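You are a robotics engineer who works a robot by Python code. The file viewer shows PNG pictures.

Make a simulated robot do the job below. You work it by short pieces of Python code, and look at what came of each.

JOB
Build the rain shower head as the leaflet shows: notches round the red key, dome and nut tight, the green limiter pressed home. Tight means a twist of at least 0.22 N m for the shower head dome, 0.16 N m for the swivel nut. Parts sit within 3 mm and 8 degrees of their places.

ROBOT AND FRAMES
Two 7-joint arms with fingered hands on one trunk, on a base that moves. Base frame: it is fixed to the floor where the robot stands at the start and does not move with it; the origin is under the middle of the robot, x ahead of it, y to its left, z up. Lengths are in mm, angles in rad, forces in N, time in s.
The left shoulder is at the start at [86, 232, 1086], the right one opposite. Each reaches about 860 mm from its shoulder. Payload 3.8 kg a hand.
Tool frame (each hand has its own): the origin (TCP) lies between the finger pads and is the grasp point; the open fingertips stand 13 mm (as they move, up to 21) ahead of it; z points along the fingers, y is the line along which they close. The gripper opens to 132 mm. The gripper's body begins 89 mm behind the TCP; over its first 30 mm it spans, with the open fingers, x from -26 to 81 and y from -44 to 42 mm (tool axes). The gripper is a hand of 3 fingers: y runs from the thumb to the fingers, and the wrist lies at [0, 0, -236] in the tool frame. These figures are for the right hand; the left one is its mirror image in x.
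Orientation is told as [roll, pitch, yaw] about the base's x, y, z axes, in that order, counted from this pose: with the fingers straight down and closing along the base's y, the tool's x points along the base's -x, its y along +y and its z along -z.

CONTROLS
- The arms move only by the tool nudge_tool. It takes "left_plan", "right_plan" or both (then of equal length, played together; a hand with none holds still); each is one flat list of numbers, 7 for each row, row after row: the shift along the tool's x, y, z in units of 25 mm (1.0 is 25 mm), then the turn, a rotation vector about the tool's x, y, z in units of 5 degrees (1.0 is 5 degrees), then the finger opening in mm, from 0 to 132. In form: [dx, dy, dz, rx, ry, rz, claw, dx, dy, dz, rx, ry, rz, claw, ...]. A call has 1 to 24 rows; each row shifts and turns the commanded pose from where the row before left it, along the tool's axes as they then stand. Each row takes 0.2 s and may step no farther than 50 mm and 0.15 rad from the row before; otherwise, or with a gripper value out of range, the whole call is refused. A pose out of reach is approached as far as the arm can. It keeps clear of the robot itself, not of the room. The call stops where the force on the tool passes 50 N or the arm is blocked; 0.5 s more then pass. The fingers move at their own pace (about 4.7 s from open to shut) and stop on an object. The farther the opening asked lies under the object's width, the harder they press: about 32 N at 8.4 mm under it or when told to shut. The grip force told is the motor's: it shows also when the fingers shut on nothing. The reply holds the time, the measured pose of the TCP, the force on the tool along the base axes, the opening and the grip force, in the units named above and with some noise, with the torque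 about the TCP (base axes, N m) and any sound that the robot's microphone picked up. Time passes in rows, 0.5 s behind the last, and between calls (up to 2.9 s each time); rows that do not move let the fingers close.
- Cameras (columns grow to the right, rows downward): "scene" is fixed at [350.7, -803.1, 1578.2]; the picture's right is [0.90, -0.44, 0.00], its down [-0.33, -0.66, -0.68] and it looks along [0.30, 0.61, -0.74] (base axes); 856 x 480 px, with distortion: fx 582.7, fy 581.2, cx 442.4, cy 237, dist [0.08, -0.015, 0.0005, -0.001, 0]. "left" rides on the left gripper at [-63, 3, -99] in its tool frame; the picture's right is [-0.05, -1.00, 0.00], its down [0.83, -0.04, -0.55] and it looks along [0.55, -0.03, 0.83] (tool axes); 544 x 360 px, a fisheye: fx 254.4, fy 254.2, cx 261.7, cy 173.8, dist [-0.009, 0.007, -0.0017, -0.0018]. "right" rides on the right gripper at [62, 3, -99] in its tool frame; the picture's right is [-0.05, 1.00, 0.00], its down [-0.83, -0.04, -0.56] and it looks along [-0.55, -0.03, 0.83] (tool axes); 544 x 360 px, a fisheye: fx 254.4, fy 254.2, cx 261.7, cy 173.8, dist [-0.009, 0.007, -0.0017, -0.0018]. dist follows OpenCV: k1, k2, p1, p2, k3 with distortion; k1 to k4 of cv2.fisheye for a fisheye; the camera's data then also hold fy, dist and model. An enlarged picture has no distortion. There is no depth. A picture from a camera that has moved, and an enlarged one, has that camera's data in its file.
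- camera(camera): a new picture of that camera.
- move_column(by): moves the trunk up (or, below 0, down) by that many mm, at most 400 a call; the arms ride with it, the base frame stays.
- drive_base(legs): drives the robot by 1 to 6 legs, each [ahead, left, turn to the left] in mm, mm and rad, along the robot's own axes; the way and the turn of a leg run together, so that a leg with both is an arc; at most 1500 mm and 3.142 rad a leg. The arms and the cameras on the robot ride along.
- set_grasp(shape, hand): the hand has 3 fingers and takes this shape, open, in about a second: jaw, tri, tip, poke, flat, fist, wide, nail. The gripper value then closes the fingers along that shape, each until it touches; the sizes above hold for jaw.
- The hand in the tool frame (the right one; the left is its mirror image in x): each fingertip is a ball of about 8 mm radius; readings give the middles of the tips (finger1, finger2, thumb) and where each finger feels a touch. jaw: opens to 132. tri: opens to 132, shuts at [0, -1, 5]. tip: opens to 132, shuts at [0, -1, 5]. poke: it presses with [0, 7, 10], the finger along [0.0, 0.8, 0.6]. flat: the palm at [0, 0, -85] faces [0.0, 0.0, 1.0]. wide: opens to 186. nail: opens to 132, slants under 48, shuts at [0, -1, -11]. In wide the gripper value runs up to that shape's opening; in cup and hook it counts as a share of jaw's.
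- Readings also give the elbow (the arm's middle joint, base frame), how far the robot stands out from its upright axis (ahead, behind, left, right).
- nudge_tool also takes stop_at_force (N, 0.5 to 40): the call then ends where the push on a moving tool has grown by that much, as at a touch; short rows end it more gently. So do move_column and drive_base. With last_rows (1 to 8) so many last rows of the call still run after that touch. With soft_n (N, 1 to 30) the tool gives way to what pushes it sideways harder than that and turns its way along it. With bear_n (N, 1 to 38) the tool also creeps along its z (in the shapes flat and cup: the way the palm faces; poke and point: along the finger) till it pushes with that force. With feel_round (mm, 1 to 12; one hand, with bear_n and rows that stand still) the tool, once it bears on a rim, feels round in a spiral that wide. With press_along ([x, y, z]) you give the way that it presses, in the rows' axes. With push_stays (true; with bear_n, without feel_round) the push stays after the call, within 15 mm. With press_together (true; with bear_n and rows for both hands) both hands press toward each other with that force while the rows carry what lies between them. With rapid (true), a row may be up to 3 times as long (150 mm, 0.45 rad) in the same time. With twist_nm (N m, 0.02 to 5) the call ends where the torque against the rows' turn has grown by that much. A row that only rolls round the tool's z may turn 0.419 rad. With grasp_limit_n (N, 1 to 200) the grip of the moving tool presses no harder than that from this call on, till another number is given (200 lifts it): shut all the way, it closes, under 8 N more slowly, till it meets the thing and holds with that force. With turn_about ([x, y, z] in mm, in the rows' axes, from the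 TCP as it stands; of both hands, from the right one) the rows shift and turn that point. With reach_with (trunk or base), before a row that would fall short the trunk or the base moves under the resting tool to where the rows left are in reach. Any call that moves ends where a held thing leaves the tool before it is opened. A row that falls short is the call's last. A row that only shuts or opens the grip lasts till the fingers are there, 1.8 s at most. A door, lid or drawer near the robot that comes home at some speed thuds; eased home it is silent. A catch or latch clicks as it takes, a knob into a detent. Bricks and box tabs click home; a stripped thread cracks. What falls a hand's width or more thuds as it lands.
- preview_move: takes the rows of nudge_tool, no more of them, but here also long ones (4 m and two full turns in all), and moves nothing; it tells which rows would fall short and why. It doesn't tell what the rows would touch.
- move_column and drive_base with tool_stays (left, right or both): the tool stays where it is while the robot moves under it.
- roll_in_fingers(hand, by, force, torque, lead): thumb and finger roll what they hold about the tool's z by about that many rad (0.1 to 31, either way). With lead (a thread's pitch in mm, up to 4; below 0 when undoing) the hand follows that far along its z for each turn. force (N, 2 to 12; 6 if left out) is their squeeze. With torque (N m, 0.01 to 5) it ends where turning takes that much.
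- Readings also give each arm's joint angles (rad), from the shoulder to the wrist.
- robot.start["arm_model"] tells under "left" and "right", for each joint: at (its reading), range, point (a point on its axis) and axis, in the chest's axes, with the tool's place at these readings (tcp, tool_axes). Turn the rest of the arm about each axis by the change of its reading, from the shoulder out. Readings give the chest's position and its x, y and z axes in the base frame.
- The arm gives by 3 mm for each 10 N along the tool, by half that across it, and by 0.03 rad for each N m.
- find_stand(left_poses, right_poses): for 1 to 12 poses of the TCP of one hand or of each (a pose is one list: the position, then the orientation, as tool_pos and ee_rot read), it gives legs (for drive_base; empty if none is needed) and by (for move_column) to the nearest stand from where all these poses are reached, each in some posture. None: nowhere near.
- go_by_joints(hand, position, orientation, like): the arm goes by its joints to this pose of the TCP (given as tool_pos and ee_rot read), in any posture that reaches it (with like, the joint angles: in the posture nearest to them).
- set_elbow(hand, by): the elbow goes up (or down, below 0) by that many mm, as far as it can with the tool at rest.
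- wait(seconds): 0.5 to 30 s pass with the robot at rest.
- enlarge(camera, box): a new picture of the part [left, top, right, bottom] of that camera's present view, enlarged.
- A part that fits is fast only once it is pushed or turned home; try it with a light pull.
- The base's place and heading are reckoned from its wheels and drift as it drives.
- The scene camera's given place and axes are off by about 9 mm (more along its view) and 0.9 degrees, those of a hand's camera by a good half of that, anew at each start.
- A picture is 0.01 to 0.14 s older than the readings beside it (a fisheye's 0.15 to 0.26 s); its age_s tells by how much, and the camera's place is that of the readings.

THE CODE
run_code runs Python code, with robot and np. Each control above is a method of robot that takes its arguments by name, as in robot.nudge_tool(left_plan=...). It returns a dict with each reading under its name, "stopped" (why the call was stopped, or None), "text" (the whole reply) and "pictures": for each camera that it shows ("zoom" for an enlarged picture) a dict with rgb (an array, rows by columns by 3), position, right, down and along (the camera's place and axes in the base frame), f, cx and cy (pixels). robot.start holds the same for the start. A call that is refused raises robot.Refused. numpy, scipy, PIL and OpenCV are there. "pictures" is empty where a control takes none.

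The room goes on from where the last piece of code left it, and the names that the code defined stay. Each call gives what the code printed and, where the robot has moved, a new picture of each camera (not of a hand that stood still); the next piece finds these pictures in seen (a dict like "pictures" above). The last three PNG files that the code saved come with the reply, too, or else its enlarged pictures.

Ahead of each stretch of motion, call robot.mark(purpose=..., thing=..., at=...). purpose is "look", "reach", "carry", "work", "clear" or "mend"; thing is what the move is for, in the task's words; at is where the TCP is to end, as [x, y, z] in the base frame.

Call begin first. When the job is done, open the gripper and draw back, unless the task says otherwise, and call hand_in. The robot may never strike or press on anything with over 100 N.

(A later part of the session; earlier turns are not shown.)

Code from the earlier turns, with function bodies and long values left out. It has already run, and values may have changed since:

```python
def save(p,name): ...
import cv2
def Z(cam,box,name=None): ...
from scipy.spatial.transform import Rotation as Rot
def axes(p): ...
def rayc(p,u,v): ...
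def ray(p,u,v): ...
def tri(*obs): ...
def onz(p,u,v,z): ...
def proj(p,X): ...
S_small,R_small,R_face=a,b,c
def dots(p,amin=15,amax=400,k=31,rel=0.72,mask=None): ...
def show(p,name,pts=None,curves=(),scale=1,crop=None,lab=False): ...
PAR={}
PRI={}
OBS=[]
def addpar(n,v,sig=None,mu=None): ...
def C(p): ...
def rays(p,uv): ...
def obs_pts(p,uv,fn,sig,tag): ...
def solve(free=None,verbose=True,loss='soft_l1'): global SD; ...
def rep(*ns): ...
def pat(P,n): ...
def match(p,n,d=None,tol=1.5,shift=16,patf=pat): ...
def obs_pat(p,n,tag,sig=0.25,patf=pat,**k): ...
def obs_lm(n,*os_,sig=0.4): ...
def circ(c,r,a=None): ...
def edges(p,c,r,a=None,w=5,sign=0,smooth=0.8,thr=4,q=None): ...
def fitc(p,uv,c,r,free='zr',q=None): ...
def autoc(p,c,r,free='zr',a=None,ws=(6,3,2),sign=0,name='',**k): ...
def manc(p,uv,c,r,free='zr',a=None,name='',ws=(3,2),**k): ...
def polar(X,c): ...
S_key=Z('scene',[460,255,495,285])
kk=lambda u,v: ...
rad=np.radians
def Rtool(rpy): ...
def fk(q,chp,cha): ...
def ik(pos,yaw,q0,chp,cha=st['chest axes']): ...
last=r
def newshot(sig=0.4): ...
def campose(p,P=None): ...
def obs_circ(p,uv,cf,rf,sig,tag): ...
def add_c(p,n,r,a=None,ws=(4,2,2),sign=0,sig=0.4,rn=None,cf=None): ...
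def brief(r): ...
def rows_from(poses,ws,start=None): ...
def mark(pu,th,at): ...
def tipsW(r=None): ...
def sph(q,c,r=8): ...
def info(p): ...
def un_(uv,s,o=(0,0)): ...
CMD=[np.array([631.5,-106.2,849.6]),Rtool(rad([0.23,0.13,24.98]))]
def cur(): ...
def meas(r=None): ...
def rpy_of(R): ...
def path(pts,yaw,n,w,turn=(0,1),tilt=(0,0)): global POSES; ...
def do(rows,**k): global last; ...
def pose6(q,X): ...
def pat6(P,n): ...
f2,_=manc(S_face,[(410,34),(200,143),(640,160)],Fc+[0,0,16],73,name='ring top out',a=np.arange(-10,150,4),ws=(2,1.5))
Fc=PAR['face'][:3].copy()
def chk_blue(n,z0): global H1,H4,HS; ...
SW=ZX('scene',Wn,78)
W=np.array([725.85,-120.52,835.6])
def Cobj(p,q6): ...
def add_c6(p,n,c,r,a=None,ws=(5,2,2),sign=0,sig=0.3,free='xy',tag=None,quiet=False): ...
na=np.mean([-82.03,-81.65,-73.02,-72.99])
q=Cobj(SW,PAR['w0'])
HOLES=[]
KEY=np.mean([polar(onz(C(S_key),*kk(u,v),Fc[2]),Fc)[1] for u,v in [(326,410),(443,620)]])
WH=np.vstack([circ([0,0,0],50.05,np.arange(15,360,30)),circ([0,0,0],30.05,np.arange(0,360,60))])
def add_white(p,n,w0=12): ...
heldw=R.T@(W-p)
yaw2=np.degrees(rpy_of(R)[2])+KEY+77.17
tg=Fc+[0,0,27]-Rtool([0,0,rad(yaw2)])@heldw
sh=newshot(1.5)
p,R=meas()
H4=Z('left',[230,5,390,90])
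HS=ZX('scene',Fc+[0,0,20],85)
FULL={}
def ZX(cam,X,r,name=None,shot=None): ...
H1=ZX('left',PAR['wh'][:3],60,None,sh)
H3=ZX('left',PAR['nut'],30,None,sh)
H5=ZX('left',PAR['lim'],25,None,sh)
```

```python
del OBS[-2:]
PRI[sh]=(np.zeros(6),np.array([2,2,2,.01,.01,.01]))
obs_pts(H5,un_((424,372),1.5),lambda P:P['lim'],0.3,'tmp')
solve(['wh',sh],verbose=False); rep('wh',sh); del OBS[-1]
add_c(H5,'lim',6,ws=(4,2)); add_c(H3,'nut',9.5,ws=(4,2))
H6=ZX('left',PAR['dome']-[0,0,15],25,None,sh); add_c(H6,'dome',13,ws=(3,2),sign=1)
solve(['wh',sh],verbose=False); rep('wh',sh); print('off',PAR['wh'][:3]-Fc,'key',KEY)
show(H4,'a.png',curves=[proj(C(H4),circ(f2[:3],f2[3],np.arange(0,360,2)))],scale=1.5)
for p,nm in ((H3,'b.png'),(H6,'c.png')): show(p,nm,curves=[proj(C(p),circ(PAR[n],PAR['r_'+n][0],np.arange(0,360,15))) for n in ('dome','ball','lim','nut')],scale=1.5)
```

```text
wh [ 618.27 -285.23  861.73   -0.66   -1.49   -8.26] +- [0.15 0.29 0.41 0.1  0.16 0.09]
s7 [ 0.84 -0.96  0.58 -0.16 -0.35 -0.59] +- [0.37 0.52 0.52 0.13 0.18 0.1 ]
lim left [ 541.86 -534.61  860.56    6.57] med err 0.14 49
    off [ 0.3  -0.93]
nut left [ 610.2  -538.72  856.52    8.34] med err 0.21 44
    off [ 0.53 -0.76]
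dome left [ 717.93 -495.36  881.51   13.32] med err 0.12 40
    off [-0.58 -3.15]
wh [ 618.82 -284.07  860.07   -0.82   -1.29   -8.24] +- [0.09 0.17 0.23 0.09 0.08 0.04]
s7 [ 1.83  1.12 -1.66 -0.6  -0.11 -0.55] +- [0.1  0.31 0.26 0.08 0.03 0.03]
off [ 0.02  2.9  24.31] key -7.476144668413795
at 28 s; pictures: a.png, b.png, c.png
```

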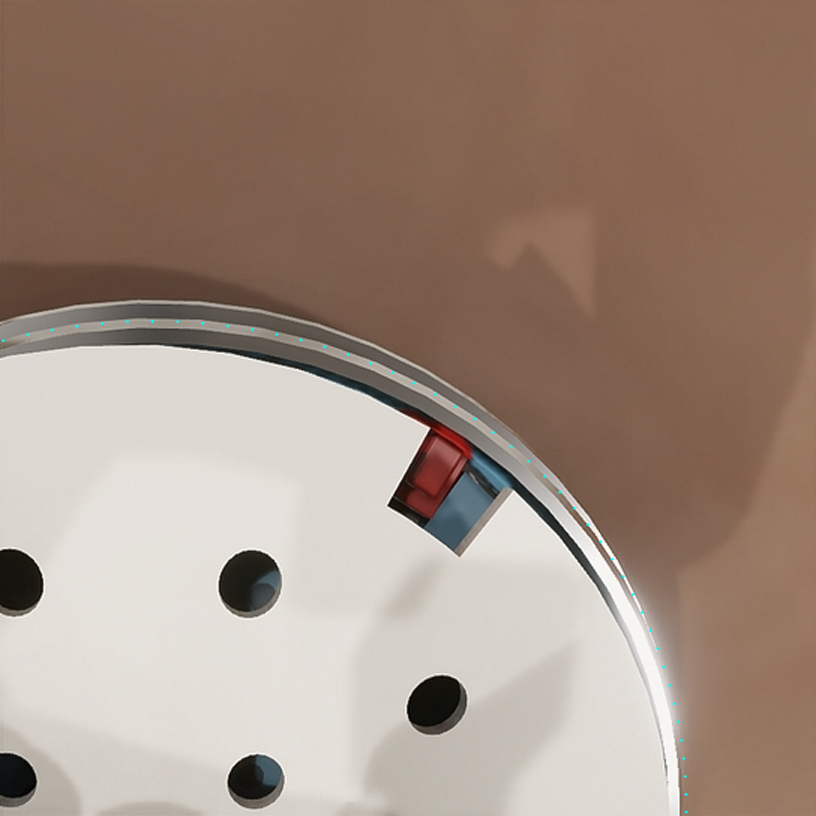

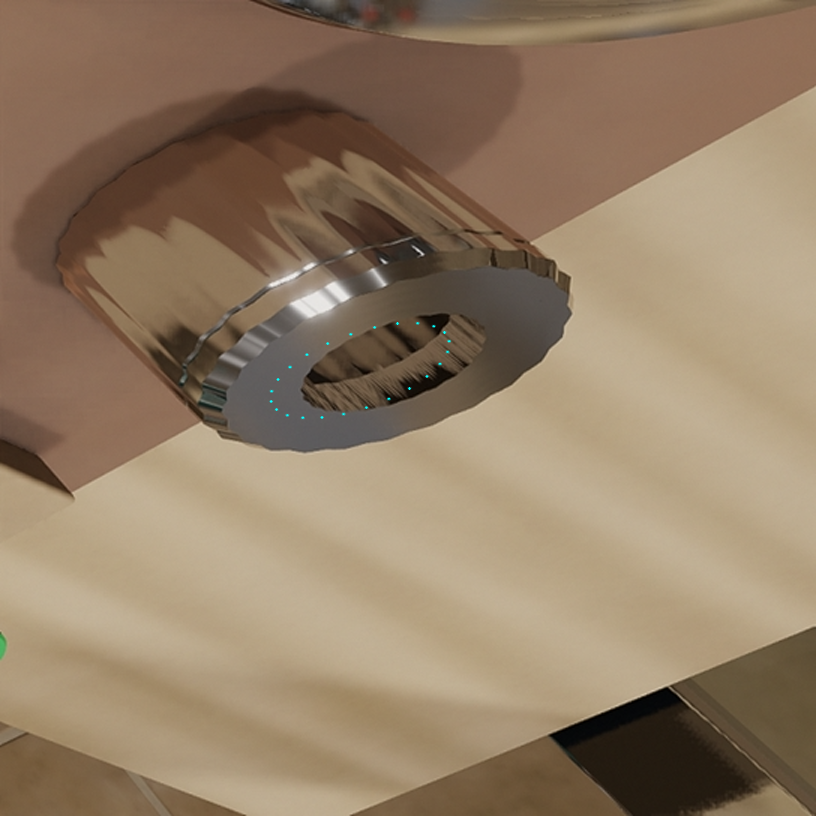

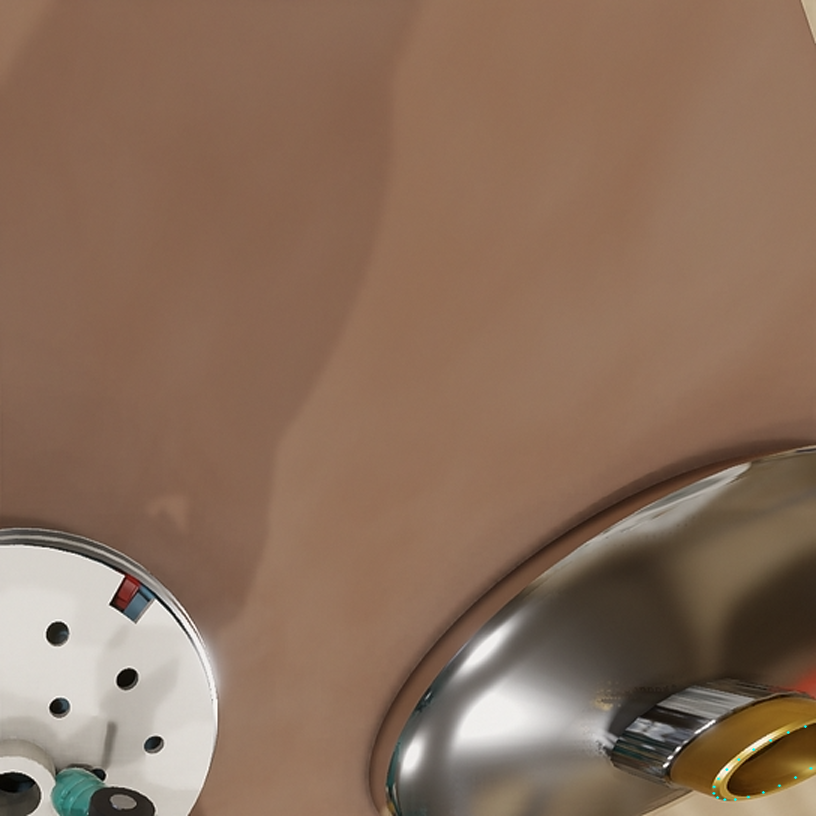

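```python
print([o[0] for o in OBS[-9:]])
del OBS[-7:]
def static_check():
    S2=Z('scene',[415,345,545,445]); S2['cam']='scene'
    for n in ('seal','lim','nut'): y,_=autoc(S2,PAR[n],PAR['r_'+n][0],'xy',name=n); print('   ',y[:3]-PAR[n])
    S3=Z('scene',[505,305,630,410]); S3['cam']='scene'; y,_=autoc(S3,PAR['dome'],PAR['r_dome'][0],'xy',sign=1,name='dome'); print('   ',y[:3]-PAR['dome'])
static_check()
HSo=HS; HS=ZX('scene',Fc+[0,0,20],85); H4o=H4; H4=Z('left',[230,5,390,90]); H4.update(cam='left',shot=sh)
g=lambda p:cv2.cvtColor(p['rgb'],cv2.COLOR_RGB2GRAY).astype(np.float32)
print(cv2.phaseCorrelate(g(HSo)[200:380,220:620],g(HS)[200:380,220:620]),cv2.phaseCorrelate(g(H4o),g(H4)))
for p in (H4o,H4,H1,H3,H5,H6,HS,HSo): info(p)
PAR[sh][:]=0
for p,nm in ((H3,'a.png'),(H5,'b.png')): show(p,nm,curves=[proj(C(p),circ(PAR[n],PAR['r_'+n][0],np.arange(0,360,15))) for n in ('dome','ball','lim','nut')],scale=1)
f=dict(FULL['p']); f['cam']='left'; show(f,'c.png',curves=[proj(C(f),circ(PAR[n],PAR['r_'+n][0],np.arange(0,360,30))) for n in ('dome','ball','lim','nut')],scale=5,crop=(400,110,544,310))
```

```text
['H1', 'HS', 'whs', 'whl', 'whs', 'whl', 'limCls7', 'nutCls7', 'domeCls7']
seal [ 554.4  -433.73  854.66    4.85] med err 0.08 72
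    [-0.   -0.04  0.  ]
lim [ 541.56 -533.71  860.56    5.97] med err 0.00 72
    [ 0.   -0.04  0.  ]
nut [ 609.66 -537.99  856.52    9.52] med err 0.07 72
    [-0.   -0.03  0.  ]
dome [ 718.51 -492.22  881.51   13.13] med err 0.00 72
    [-0.01 -0.01  0.  ]
((-0.004657165380791639, -0.007092483843123887), 0.9977862582206726) ((-0.0008814004795567598, 0.0023305421577788366), 0.9865400921898307)
{'position': array([ 677.7, -260.8,  973.4]), 'right': array([ 0.38, -0.92,  0.  ]), 'down': array([-0.77, -0.32,  0.56]), 'along': array([-0.52, -0.22, -0.83]), 'f': 664.1, 'cx': 98.4, 'cy': 679.6, 'age_s': 0.2, 'cam': 'left', 'shot': 's7'} (544, 544, 3)
{'position': array([ 677.7, -260.8,  973.4]), 'right': array([ 0.38, -0.92,  0.  ]), 'down': array([-0.77, -0.32,  0.56]), 'along': array([-0.52, -0.22, -0.83]), 'f': 664.1, 'cx': 98.4, 'cy': 679.6, 'age_s': 0.2, 'cam': 'left', 'shot': 's7'} (544, 544, 3)
{'position': array([ 677.7, -260.8,  973.4]), 'right': array([ 0.38, -0.92,  0.  ]), 'down': array([-0.77, -0.32,  0.56]), 'along': array([-0.52, -0.22, -0.83]), 'f': 519.4, 'cx': 276.7, 'cy': 350.7, 'age_s': 0.2, 'cam': 'left', 'shot': 's7', 'used': [array([[287.58, 321.12],
       [284.46, 319.69],
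       [281.19, 318.5 ],
       [277.8 , 317.55],
       [274.33, 316.87],
       [270.8 , 316.44],
       [267.24, 316.03],
       [263.68, 316.39],
       [260.15, 316.76],
       [256.69, 317.4 ],
       [253.32, 318.3 ],
       [250.07, 319.44],
       [246.97, 320.83],
       [244.04, 322.44],
       [241.46, 324.46],
       [238.8 , 326.27],
       [236.52, 328.45],
       [234.5 , 330.8 ],
       [232.54, 333.14],
       [231.28, 335.86],
       [230.1 , 338.55],
       [229.22, 341.3 ],
       [228.63, 344.1 ],
       [228.35, 346.92],
       [228.36, 349.75],
       [228.68, 352.56],
       [229.28, 355.33],
       [229.93, 358.13],
       [231.33, 360.67],
       [232.54, 363.33],
       [234.42, 365.62],
       [236.33, 367.91],
       [238.45, 370.05],
       [240.78, 372.03],
       [243.29, 373.84],
       [245.97, 375.47],
       [248.8 , 376.9 ],
       [251.75, 378.13],
       [254.81, 379.15],
       [257.96, 379.96],
       [261.17, 380.55],
       [264.42, 380.91],
       [267.69, 381.05],
       [270.96, 380.96],
       [274.21, 380.65],
       [277.41, 380.11],
       [280.55, 379.35],
       [283.59, 378.37],
       [286.63, 377.41],
       [289.34, 375.8 ],
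       [292.  , 374.21],
       [294.49, 372.44],
       [296.79, 370.49],
       [298.89, 368.38],
       [300.76, 366.12],
       [302.4 , 363.72],
       [303.79, 361.21],
       [305.15, 358.68],
       [305.76, 355.9 ],
       [306.33, 353.14],
       [306.6 , 350.33],
       [306.58, 347.5 ],
       [306.5 , 344.63],
       [305.63, 341.86],
       [304.71, 339.1 ],
       [303.49, 336.39],
       [302.19, 333.64],
       [300.19, 331.28],
       [298.32, 328.73],
       [295.83, 326.68],
       [293.29, 324.63],
       [290.53, 322.77]])]} (544, 544, 3)
{'position': array([ 677.7, -260.8,  973.4]), 'right': array([ 0.38, -0.92,  0.  ]), 'down': array([-0.77, -0.32,  0.56]), 'along': array([-0.52, -0.22, -0.83]), 'f': 1057.4, 'cx': -985.7, 'cy': -149.2, 'age_s': 0.2, 'cam': 'left', 'shot': 's7'} (544, 544, 3)
{'position': array([ 677.7, -260.8,  973.4]), 'right': array([ 0.38, -0.92,  0.  ]), 'down': array([-0.77, -0.32,  0.56]), 'along': array([-0.52, -0.22, -0.83]), 'f': 1554.1, 'cx': -1108.2, 'cy': -620.7, 'age_s': 0.2, 'cam': 'left', 'shot': 's7'} (544, 544, 3)
{'position': array([ 677.7, -260.8,  973.4]), 'right': array([ 0.38, -0.92,  0.  ]), 'down': array([-0.77, -0.32,  0.56]), 'along': array([-0.52, -0.22, -0.83]), 'f': 247.6, 'cx': 12.8, 'cy': 530.8, 'age_s': 0.2, 'cam': 'left', 'shot': 's7'} (544, 544, 3)
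{'position': array([ 350.7, -803.1, 1578.2]), 'right': array([ 0.9 , -0.44,  0.  ]), 'down': array([-0.33, -0.66, -0.68]), 'along': array([ 0.3 ,  0.61, -0.74]), 'f': 3168.2, 'cx': 443.7, 'cy': 21.9, 'age_s': 0.096, 'cam': 'scene'} (479, 856, 3)
{'position': array([ 350.7, -803.1, 1578.2]), 'right': array([ 0.9 , -0.44,  0.  ]), 'down': array([-0.33, -0.66, -0.68]), 'along': array([ 0.3 ,  0.61, -0.74]), 'f': 3168.2, 'cx': 443.7, 'cy': 21.9, 'age_s': 0.096, 'cam': 'scene', 'epoch': 'ep0', 'used': [array([[452.39, 171.56],
       [451.33, 169.57],
       [450.05, 167.67],
       [448.56, 165.86],
       [446.7 , 164.35],
       [444.99, 162.59],
       [442.94, 161.15],
       [440.74, 159.86],
       [438.39, 158.72],
       [435.92, 157.75],
       [433.35, 156.94],
       [430.69, 156.32],
       [427.97, 155.87],
       [425.2 , 155.61],
       [422.41, 155.53],
       [419.62, 155.64],
       [416.85, 155.93],
       [414.11, 156.41],
       [411.44, 157.07],
       [408.84, 157.91],
       [406.34, 158.91],
       [403.96, 160.08],
       [401.71, 161.4 ],
       [399.62, 162.86],
       [397.69, 164.45],
       [395.94, 166.17],
       [394.4 , 167.99],
       [393.06, 169.91],
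       [391.94, 171.91],
       [391.04, 173.97],
       [390.38, 176.09],
       [389.96, 178.23],
       [389.79, 180.4 ],
       [389.86, 182.57],
       [390.17, 184.72],
       [390.73, 186.84],
       [391.52, 188.91],
       [392.55, 190.92],
       [393.61, 192.99],
       [395.28, 194.68],
       [396.96, 196.4 ],
       [398.68, 198.2 ],
       [400.89, 199.47],
       [403.1 , 200.79],
       [405.46, 201.96],
       [407.95, 202.96],
       [410.55, 203.78],
       [413.24, 204.43],
       [415.99, 204.89],
       [418.8 , 205.16],
       [421.62, 205.24],
       [424.47, 205.38],
       [427.23, 204.58],
       [430.04, 204.33],
       [432.75, 203.66],
       [435.37, 202.8 ],
       [437.9 , 201.77],
       [440.3 , 200.58],
       [442.55, 199.24],
       [444.65, 197.74],
       [446.75, 196.3 ],
       [448.5 , 194.54],
       [449.85, 192.52],
       [451.16, 190.58],
       [452.49, 188.67],
       [453.36, 186.56],
       [453.75, 184.35],
       [454.13, 182.19],
       [454.27, 180.03],
       [454.16, 177.86],
       [453.81, 175.72],
       [453.22, 173.61]])]} (479, 856, 3)
at 28 s; pictures: a.png, b.png, c.png
```

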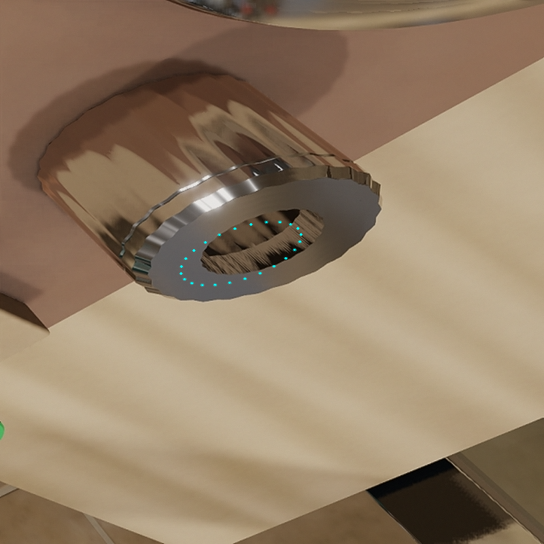

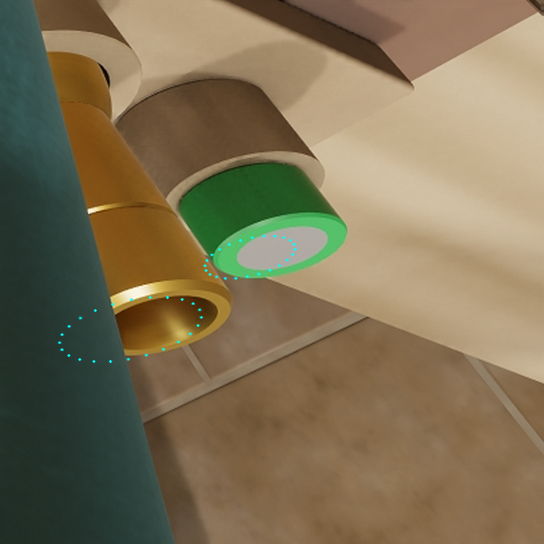

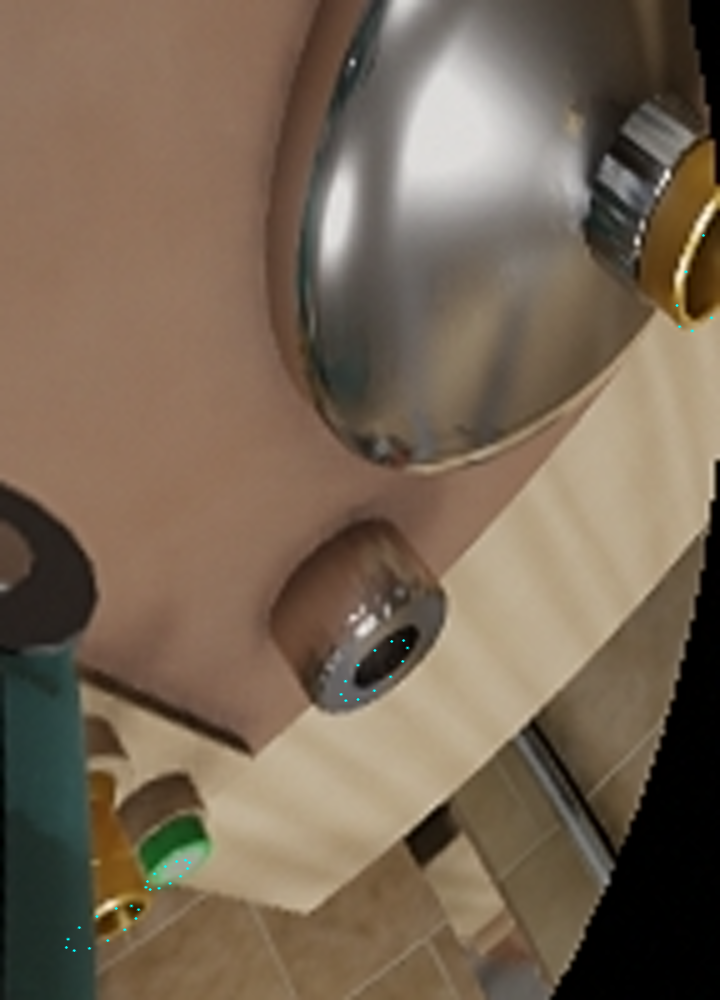

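```python
def info(p): print({k:v for k,v in p.items() if k not in('rgb','dots','_R','used')},p['rgb'].shape)
def res(k): print(' '.join('%s:%.2f'%(t,np.sqrt(np.mean(f(PAR)**2))*sg) for t,f,sg in OBS[-k:]))
n0=len(OBS); PAR[sh][:]=[1.48,-.05,-.44,0,0,0]; PAR['wh'][:]=[618.43,-284.61,861,*rad([-.33,-1.07,-7.81])]
add_white(HS,'wh',4); add_white(H1,'wh',4)
add_c6(HS,'wh',[0,0,13],9.4,ws=(3,2),sign=1); add_c6(H1,'wh',[0,0,13],9.4,ws=(3,2),sign=1)
solve(['wh',sh],verbose=False); rep('wh',sh); res(4)
obs_pts(H5,(282.5,248),lambda P:P['lim'],0.15,'lim7'); obs_pts(H3,(263,242),lambda P:P['nut'],0.15,'nut7')
solve(['wh',sh],verbose=False); rep('wh',sh); res(6); print('off',PAR['wh'][:3]-Fc)
show(H4,'a.png',curves=[proj(C(H4),circ(f2[:3],f2[3],np.arange(0,360,2)))],scale=1.5)
for p,nm in ((H3,'b.png'),(H6,'c.png')): show(p,nm,curves=[proj(C(p),circ(PAR[n],PAR['r_'+n][0],np.arange(0,360,15))) for n in ('dome','ball','lim','nut')],scale=1.5)
```

```text
scene holes 9
left holes 10
wh scene c [0, 0, 13] 9.4 -> [-0.01 -0.01 13.    9.4 ] err 0.00 72 / 72
wh left c [0, 0, 13] 9.4 -> [-0.02 -0.02 13.    9.4 ] err 0.01 72 / 72
wh [ 618.45 -284.57  860.94   -0.33   -1.08   -7.83] +- [0.24 0.51 0.67 0.15 0.15 0.08]
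s7 [ 1.49 -0.09 -0.47  0.02 -0.03 -0.06] +- [0.39 0.52 0.67 0.2  0.18 0.1 ]
whs:0.01 whl:0.01 whs:0.03 whl:0.03
wh [ 618.37 -285.29  861.73   -0.89   -1.86   -8.67] +- [0.14 0.26 0.37 0.09 0.12 0.06]
s7 [ 0.91 -2.19  0.8   0.09 -0.48 -1.25] +- [0.29 0.48 0.46 0.12 0.14 0.03]
whs:0.20 whl:0.13 whs:0.07 whl:0.05 lim7:0.22 nut7:0.18
off [-0.43  1.69 25.97]
at 28 s; pictures: a.png, b.png, c.png
```

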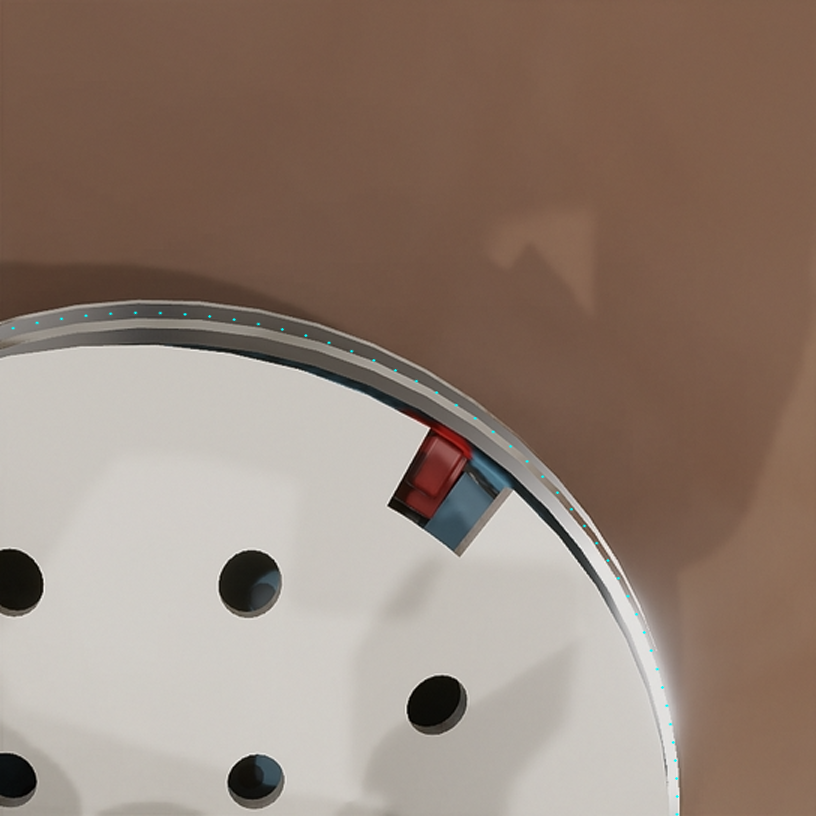

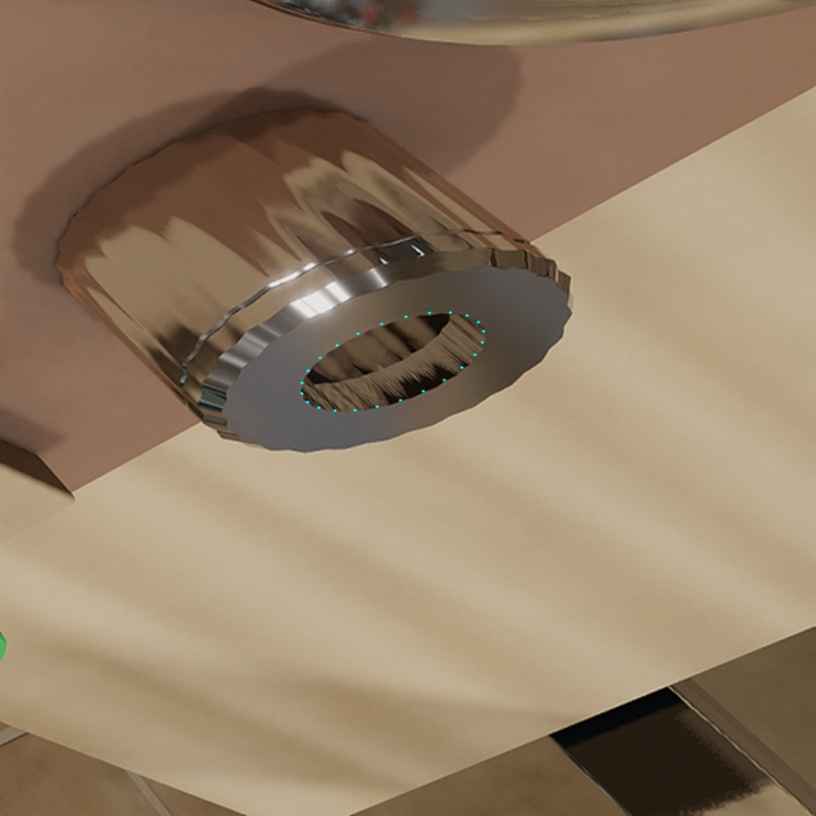

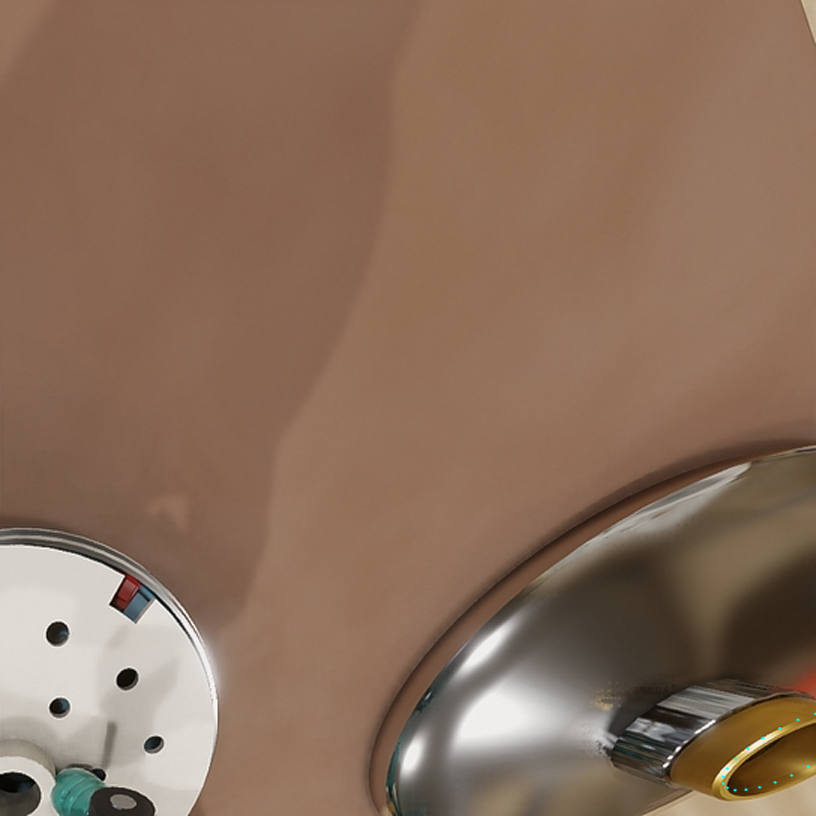

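```python
del OBS[n0:]; del PAR[sh]
def wait(s=0.5):
    global last
    last=robot.wait(seconds=s); brief(last); p,R=meas(); print('  meas-cmd',p-CMD[0],np.degrees(Rot.from_matrix(R@CMD[1].T).as_rotvec()))
wait()
sh=newshot(1.5); PRI[sh]=(np.zeros(6),np.array([1.5,1.5,1.5,.003,.003,.003])); PAR['wh'][:]=[618.43,-284.61,861,*rad([-.33,-1.07,-7.81])]
H1=ZX('left',PAR['wh'][:3],60,None,sh); H3=ZX('left',PAR['nut'],30,None,sh); H5=ZX('left',PAR['lim'],25,None,sh); HS=ZX('scene',Fc+[0,0,20],85); H4=Z('left',[230,5,390,90]); H4.update(cam='left',shot=sh)
add_white(HS,'wh',8); add_white(H1,'wh',10); solve(['wh',sh],verbose=False)
add_c6(HS,'wh',[0,0,13],9.4,ws=(3,2),sign=1); add_c6(H1,'wh',[0,0,13],9.4,ws=(3,2),sign=1)
solve(['wh',sh],verbose=False); rep('wh',sh); res(4); print('off',PAR['wh'][:3]-Fc)
show(H4,'a.png',curves=[proj(C(H4),circ(f2[:3],f2[3],np.arange(0,360,2)))],scale=1.5)
for p,nm in ((H3,'b.png'),(H5,'c.png')): show(p,nm,curves=[proj(C(p),circ(PAR[n],PAR['r_'+n][0],np.arange(0,360,15))) for n in ('dome','ball','lim','nut')],scale=1)
```

```text
t 28.3 pos [618.8, -286.1, 874.8] rot [-0.23  0.29 19.48] F [-0.3, -0.8, -0.4] T [0.02, 0.01, -0.01] w 25.9 gf 13.8 stop: None
  tips [[-11.5, 19.5, 4.4], [12.7, 20.3, 4.1], [0.7, -18.8, 2.8]] q [2.344, 1.281, -1.784, 2.145, -1.316, 1.258, 0.454] chest [197.9, -280.6, 1067.9] {'left_mean force': [0.25, 0.14, -0.68], 'left_touch': [[-7.7, 13.6, 3.5], [9.1, 14.5, 4.0], [2.1, -11.5, 3.0]], 'right_mean force': [-0.17, -0.07, -0.19]}
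  meas-cmd [-1.89  1.06 -0.87] [-0.31  0.19 -0.08]
scene holes 9
left holes 10
wh scene c [0, 0, 13] 9.4 -> [-0.01 -0.03 13.    9.4 ] err 0.00 72 / 72
wh left c [0, 0, 13] 9.4 -> [ 0.01  0.01 13.    9.4 ] err 0.00 72 / 72
wh [ 618.18 -284.67  860.89   -0.36   -1.09   -7.82] +- [0.21 0.45 0.59 0.12 0.12 0.07]
s8 [ 1.19 -0.21 -0.55  0.   -0.05  0.05] +- [0.3  0.47 0.6  0.13 0.12 0.08]
whs:0.01 whl:0.01 whs:0.04 whl:0.03
off [-0.62  2.31 25.13]
at 28 s; pictures: scene, a.png, b.png, c.png
```

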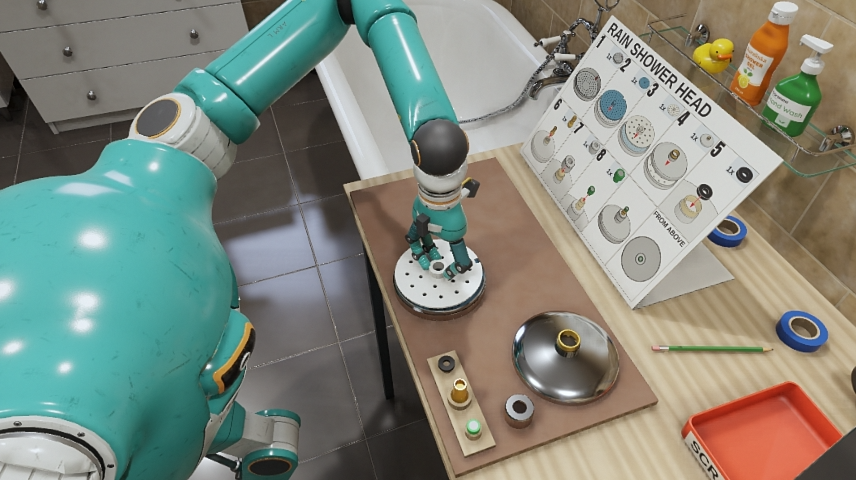

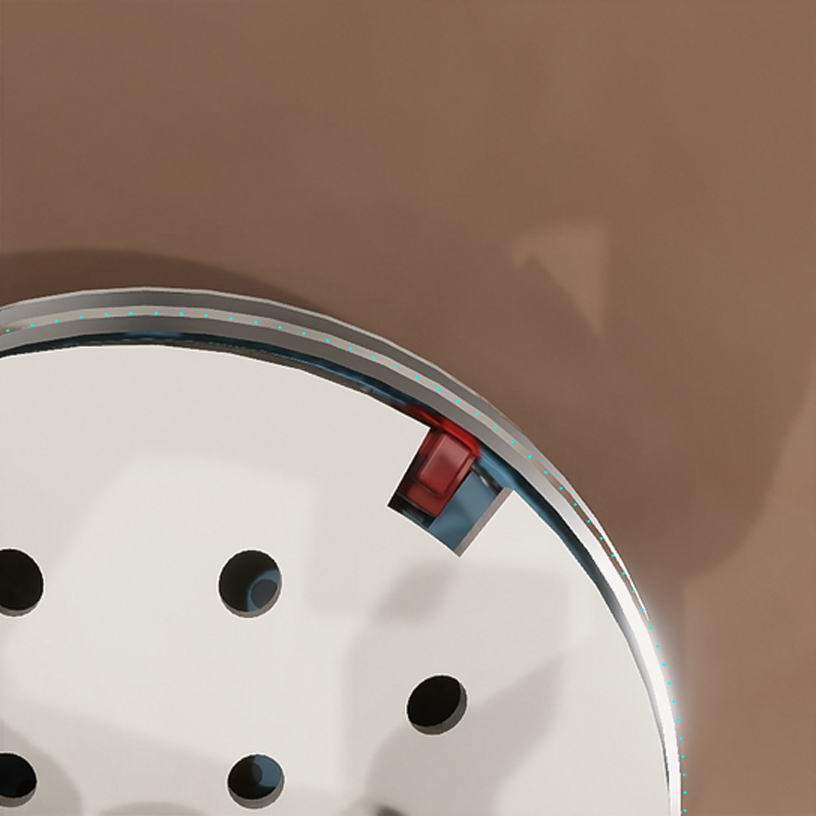

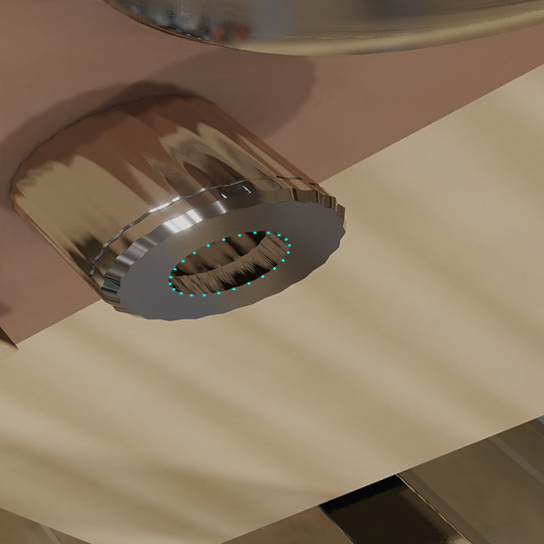

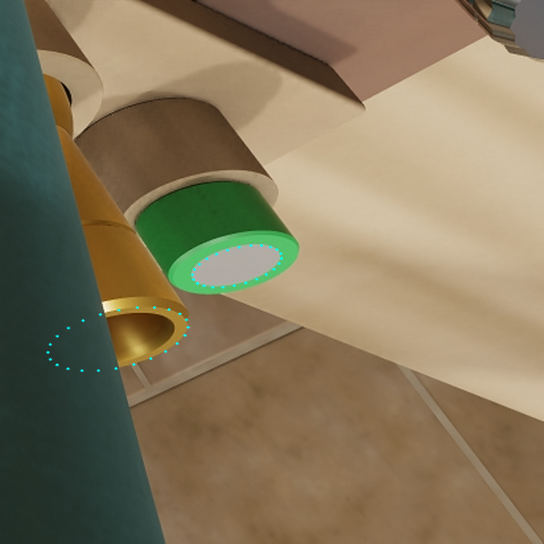

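```python
add_c(H5,'lim',6,ws=(3,2)); add_c(H3,'nut',9.5,ws=(3,2))
solve(['wh',sh],verbose=False); rep('wh',sh); res(6)
def corr(q6,goal,gyaw=None):
    # commanded pose that puts the held thing (pose q6) level at goal
    Ro=Rot.from_euler('zxy',[q6[5],q6[3],q6[4]]).as_matrix(); Rg=Rot.from_rotvec([0,0,q6[5] if gyaw is None else gyaw]).as_matrix(); dR=Rg@Ro.T
    p=goal+dR@(CMD[0]-q6[:3]); e=np.degrees(rpy_of(dR@CMD[1])); e[2]+=360*np.round((np.degrees(last['left_joint angles'][6])-e[2])/360); return p,e
goal=np.r_[PAR['bh2'][:2],842.9-0.6]; tg,e=corr(PAR['wh'],goal,rad(KEY)); print(tg-CMD[0],e)
mark('carry','white plate',tg)
z0=CMD[0][2]
do(path([[*tg[:2],z0-1],[*tg[:2],z0-4],tg],e[2],12,0,turn=(0,0.35),tilt=e[:2])+[0,0,0,0,0,0,0],stop_at_force=4)
H4=Z('left',[230,5,390,90],'a.png'); HS=ZX('scene',Fc+[0,0,10],85,'b.png'); H1=ZX('left',Fc+[0,0,7],60,'c.png')
```

```text
lim left [ 541.73 -533.24  860.56    5.98] med err 0.01 72
    off [0.17 0.43]
nut left [ 609.82 -537.55  856.52    9.56] med err 0.07 70
    off [0.15 0.4 ]
wh [ 618.11 -284.81  861.09   -0.36   -1.08   -7.82] +- [0.09 0.18 0.25 0.08 0.08 0.04]
s8 [ 1.13 -0.4  -0.34  0.02 -0.05  0.05] +- [0.14 0.33 0.31 0.08 0.04 0.02]
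whs:0.01 whl:0.01 whs:0.04 whl:0.03 limCls8:0.03 nutCls8:0.12
[  0.76  -2.56 -18.86] [ 0.71  0.9  19.91]
len 20 maxstep 2.6 mm 0.006 rad
t 31.1 pos [621.4, -289.4, 856.8] rot [ 0.57  0.97 19.88] F [0.5, 1.2, 0.7] T [0.04, 0.01, -0.01] w 25.5 gf 14.2 stop: None
  tips [[-11.5, 19.5, 4.4], [12.7, 20.3, 4.1], [0.7, -18.8, 2.8]] q [2.302, 1.253, -1.794, 2.124, -1.337, 1.234, 0.461] chest [197.8, -280.6, 1067.9] {'left_touch': [[-8.5, 14.1, 3.7], [9.6, 14.9, 3.2], [1.2, -12.2, 2.1]], "left joints allow a turn about the tool's z of": [3.491, -2.793]}
  meas-cmd [-0.05  0.32 -0.01] [-0.15  0.02 -0.02]
at 31 s; pictures: scene, left, a.png, b.png, c.png
```

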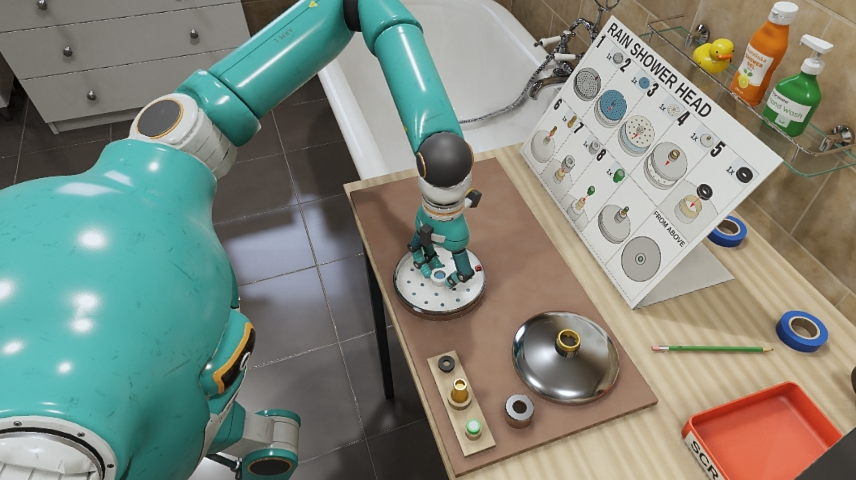

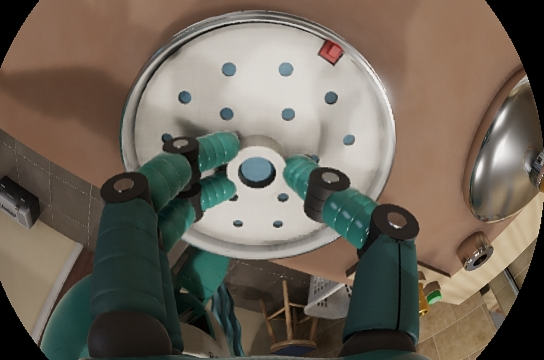

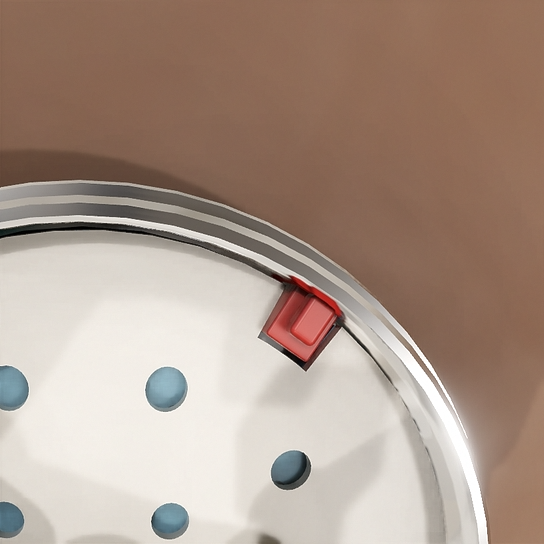

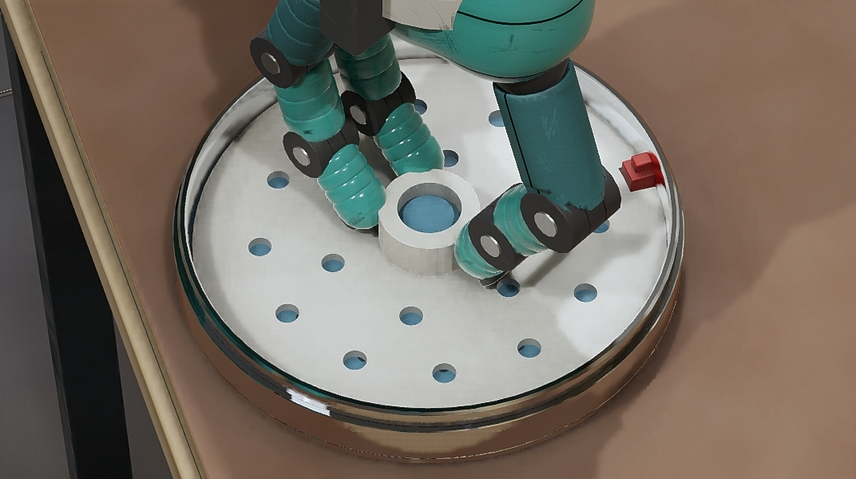

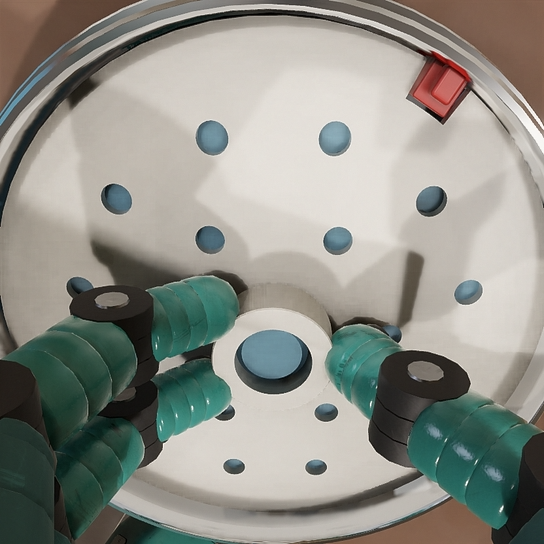

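```python
def shot():
    s=newshot(1.5); PRI[s]=(np.zeros(6),np.array([1.5,1.5,1.5,.003,.003,.003])); return s
sh=shot(); H1['shot']=sh; addpar('wh2',[*PAR['bh2'][:2],843,0,0,rad(KEY)]); H5=ZX('left',PAR['lim'],25,None,sh)
add_white(HS,'wh2',8); add_white(H1,'wh2',12); solve(['wh2',sh],verbose=False)
add_c(H5,'lim',6,ws=(6,3,2)); solve(['wh2',sh],verbose=False); rep('wh2',sh); print('off',PAR['wh2'][:3]-Fc)
D0=PAR['dome'].copy()
H6=Z('left',[500,135,535,185]); H6.update(cam='left',shot=sh); info(H6)
SD_=ZX('scene',D0-[0,0,12],32)
cs=[circ(D0-[0,0,dz],r,np.arange(0,360,10)) for dz,r in ((0,15),(11,17.5),(23,17.5))]
show(H6,'a.png',curves=[proj(C(H6),c) for c in cs],scale=1.5); show(SD_,'b.png',curves=[proj(C(SD_),c) for c in cs],scale=1.3); show(R_small,'c.png',curves=[proj(C(R_small),c) for c in cs],scale=5,crop=(220,360,360,510))
```

```text
scene holes 9
left holes 10
lim left [ 541.45 -534.36  860.56    6.01] med err 0.00 72
    off [-0.11 -0.68]
wh2 [ 618.89 -287.53  842.43    0.02   -0.03   -7.43] +- [0.11 0.22 0.33 0.1  0.12 0.04]
s9 [ 1.39  0.02 -0.98  0.04 -0.09 -0.09] +- [0.28 0.43 0.44 0.1  0.12 0.03]
off [ 0.09 -0.56  6.67]
{'position': array([ 679.8, -264.4,  954.6]), 'right': array([ 0.39, -0.92, -0.01]), 'down': array([-0.75, -0.33,  0.57]), 'along': array([-0.53, -0.21, -0.82]), 'f': 1010.8, 'cx': -1389.3, 'cy': 370.0, 'age_s': 0.187, 'cam': 'left', 'shot': 's9'} (544, 544, 3)
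at 31 s; pictures: a.png, b.png, c.png
```

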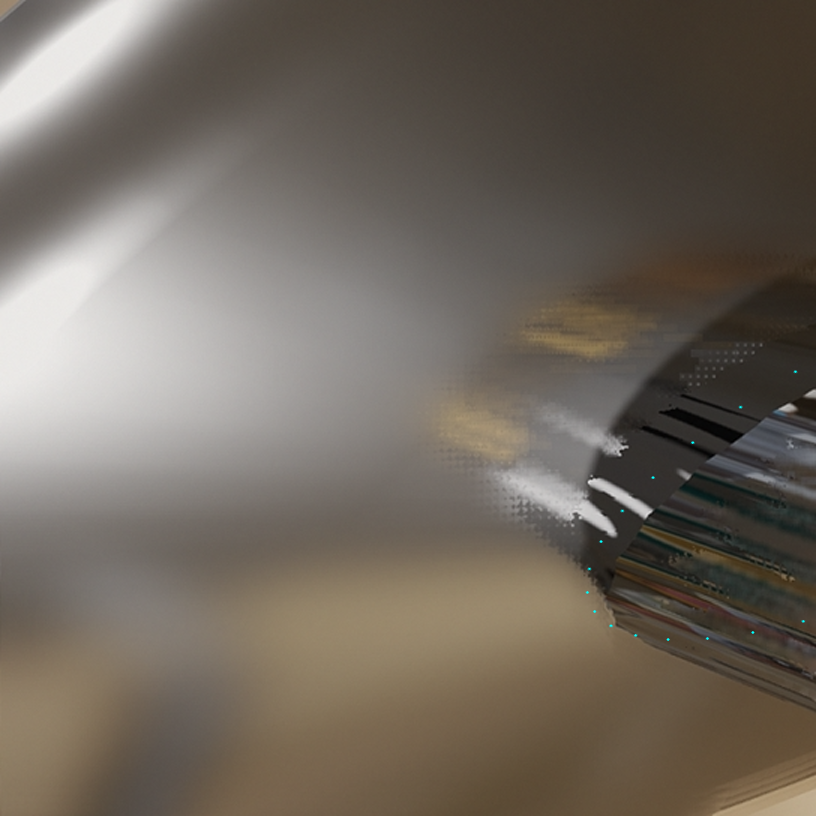

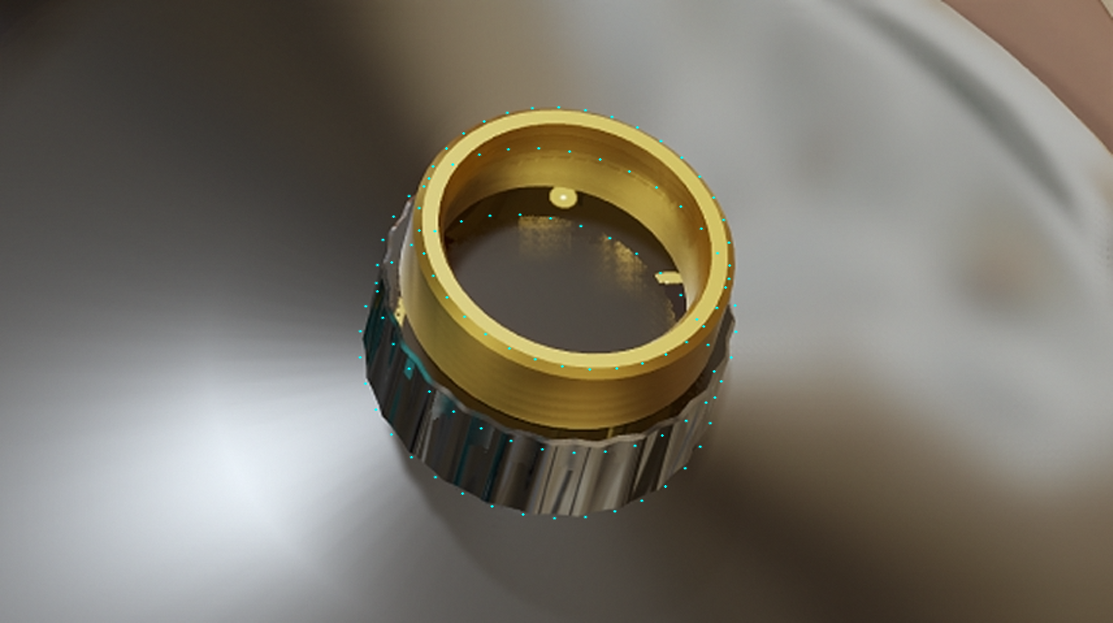

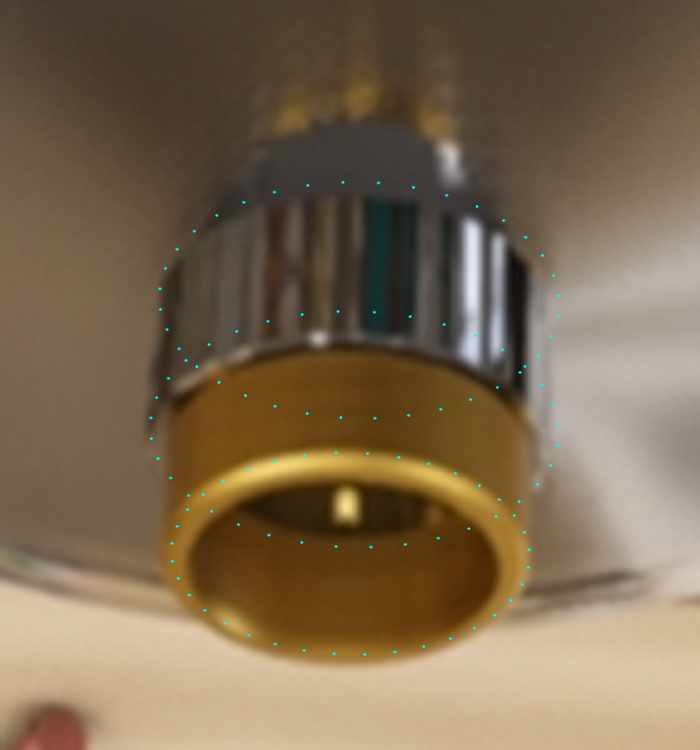

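```python
mark('clear','white plate',CMD[0])
do([0,0,0,0,0,0,34])
yd=65; tg=D0-Rtool([0,0,rad(yd)])@[0.3,0.6,0]+[-1,0.3,24]
mark('reach','shower head dome',tg)
STILL=lambda w,n=1:[0,0,0,0,0,0,w]*n
do(path([CMD[0]+[0,0,30],CMD[0]+[5,-10,65],tg+[-10,20,30],tg],yd,13,44,turn=(0.15,0.9))+STILL(44,1))
sh=shot(); H1=ZX('left',D0,30,None,sh); H3=ZX('left',PAR['nut'],30,None,sh); H5=ZX('left',PAR['lim'],25,None,sh); SD_=ZX('scene',D0-[0,0,12],50)
for p,nm in ((H1,'a.png'),(H5,'b.png'),(SD_,'c.png')): show(p,nm,curves=[proj(C(p),circ(PAR[n],PAR['r_'+n][0],np.arange(0,360,15))) for n in ('dome','ball','lim','nut')],scale=1)
```

```text
t 32.2 pos [621.3, -289.5, 856.4] rot [ 0.57  0.97 19.88] F [0.0, -0.7, 1.0] T [0.01, -0.01, 0.0] w 31.5 gf 0.0 stop: None
  tips [[-12.4, 21.8, 4.9], [11.7, 24.4, 5.5], [0.6, -22.3, 2.6]] q [2.302, 1.253, -1.794, 2.124, -1.339, 1.232, 0.461] chest [197.8, -280.6, 1067.9] {'left_mean force': [0.09, 0.3, 0.63], 'left_touch': [None, None, [-5.5, -24.8, 13.6]], 'right_mean force': [0.07, 0.04, 0.03], "left joints allow a turn about the tool's z of": [3.491, -2.793]}
  meas-cmd [-0.15  0.22 -0.41] [-0.15  0.02 -0.02]
len 278 maxstep 33.5 mm 0.099 rad
t 35.3 pos [716.9, -492.8, 905.3] rot [ 0.11  0.23 65.03] F [0.2, -0.1, 0.1] T [-0.01, -0.01, 0.0] w 43.6 gf 0.0 stop: None
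  tips [[-12.3, 30.0, 6.1], [12.4, 29.2, 6.1], [0.2, -31.7, 4.5]] q [2.347, 0.606, -1.772, 1.096, -1.086, 1.408, 0.881] chest [197.8, -280.6, 1067.8] {"left joints allow a turn about the tool's z of": [3.84, -2.443]}
  meas-cmd [-1.28 -0.91 -0.21] [-0.16  0.2   0.03]
at 35 s; pictures: scene, left, a.png, b.png, c.png
```

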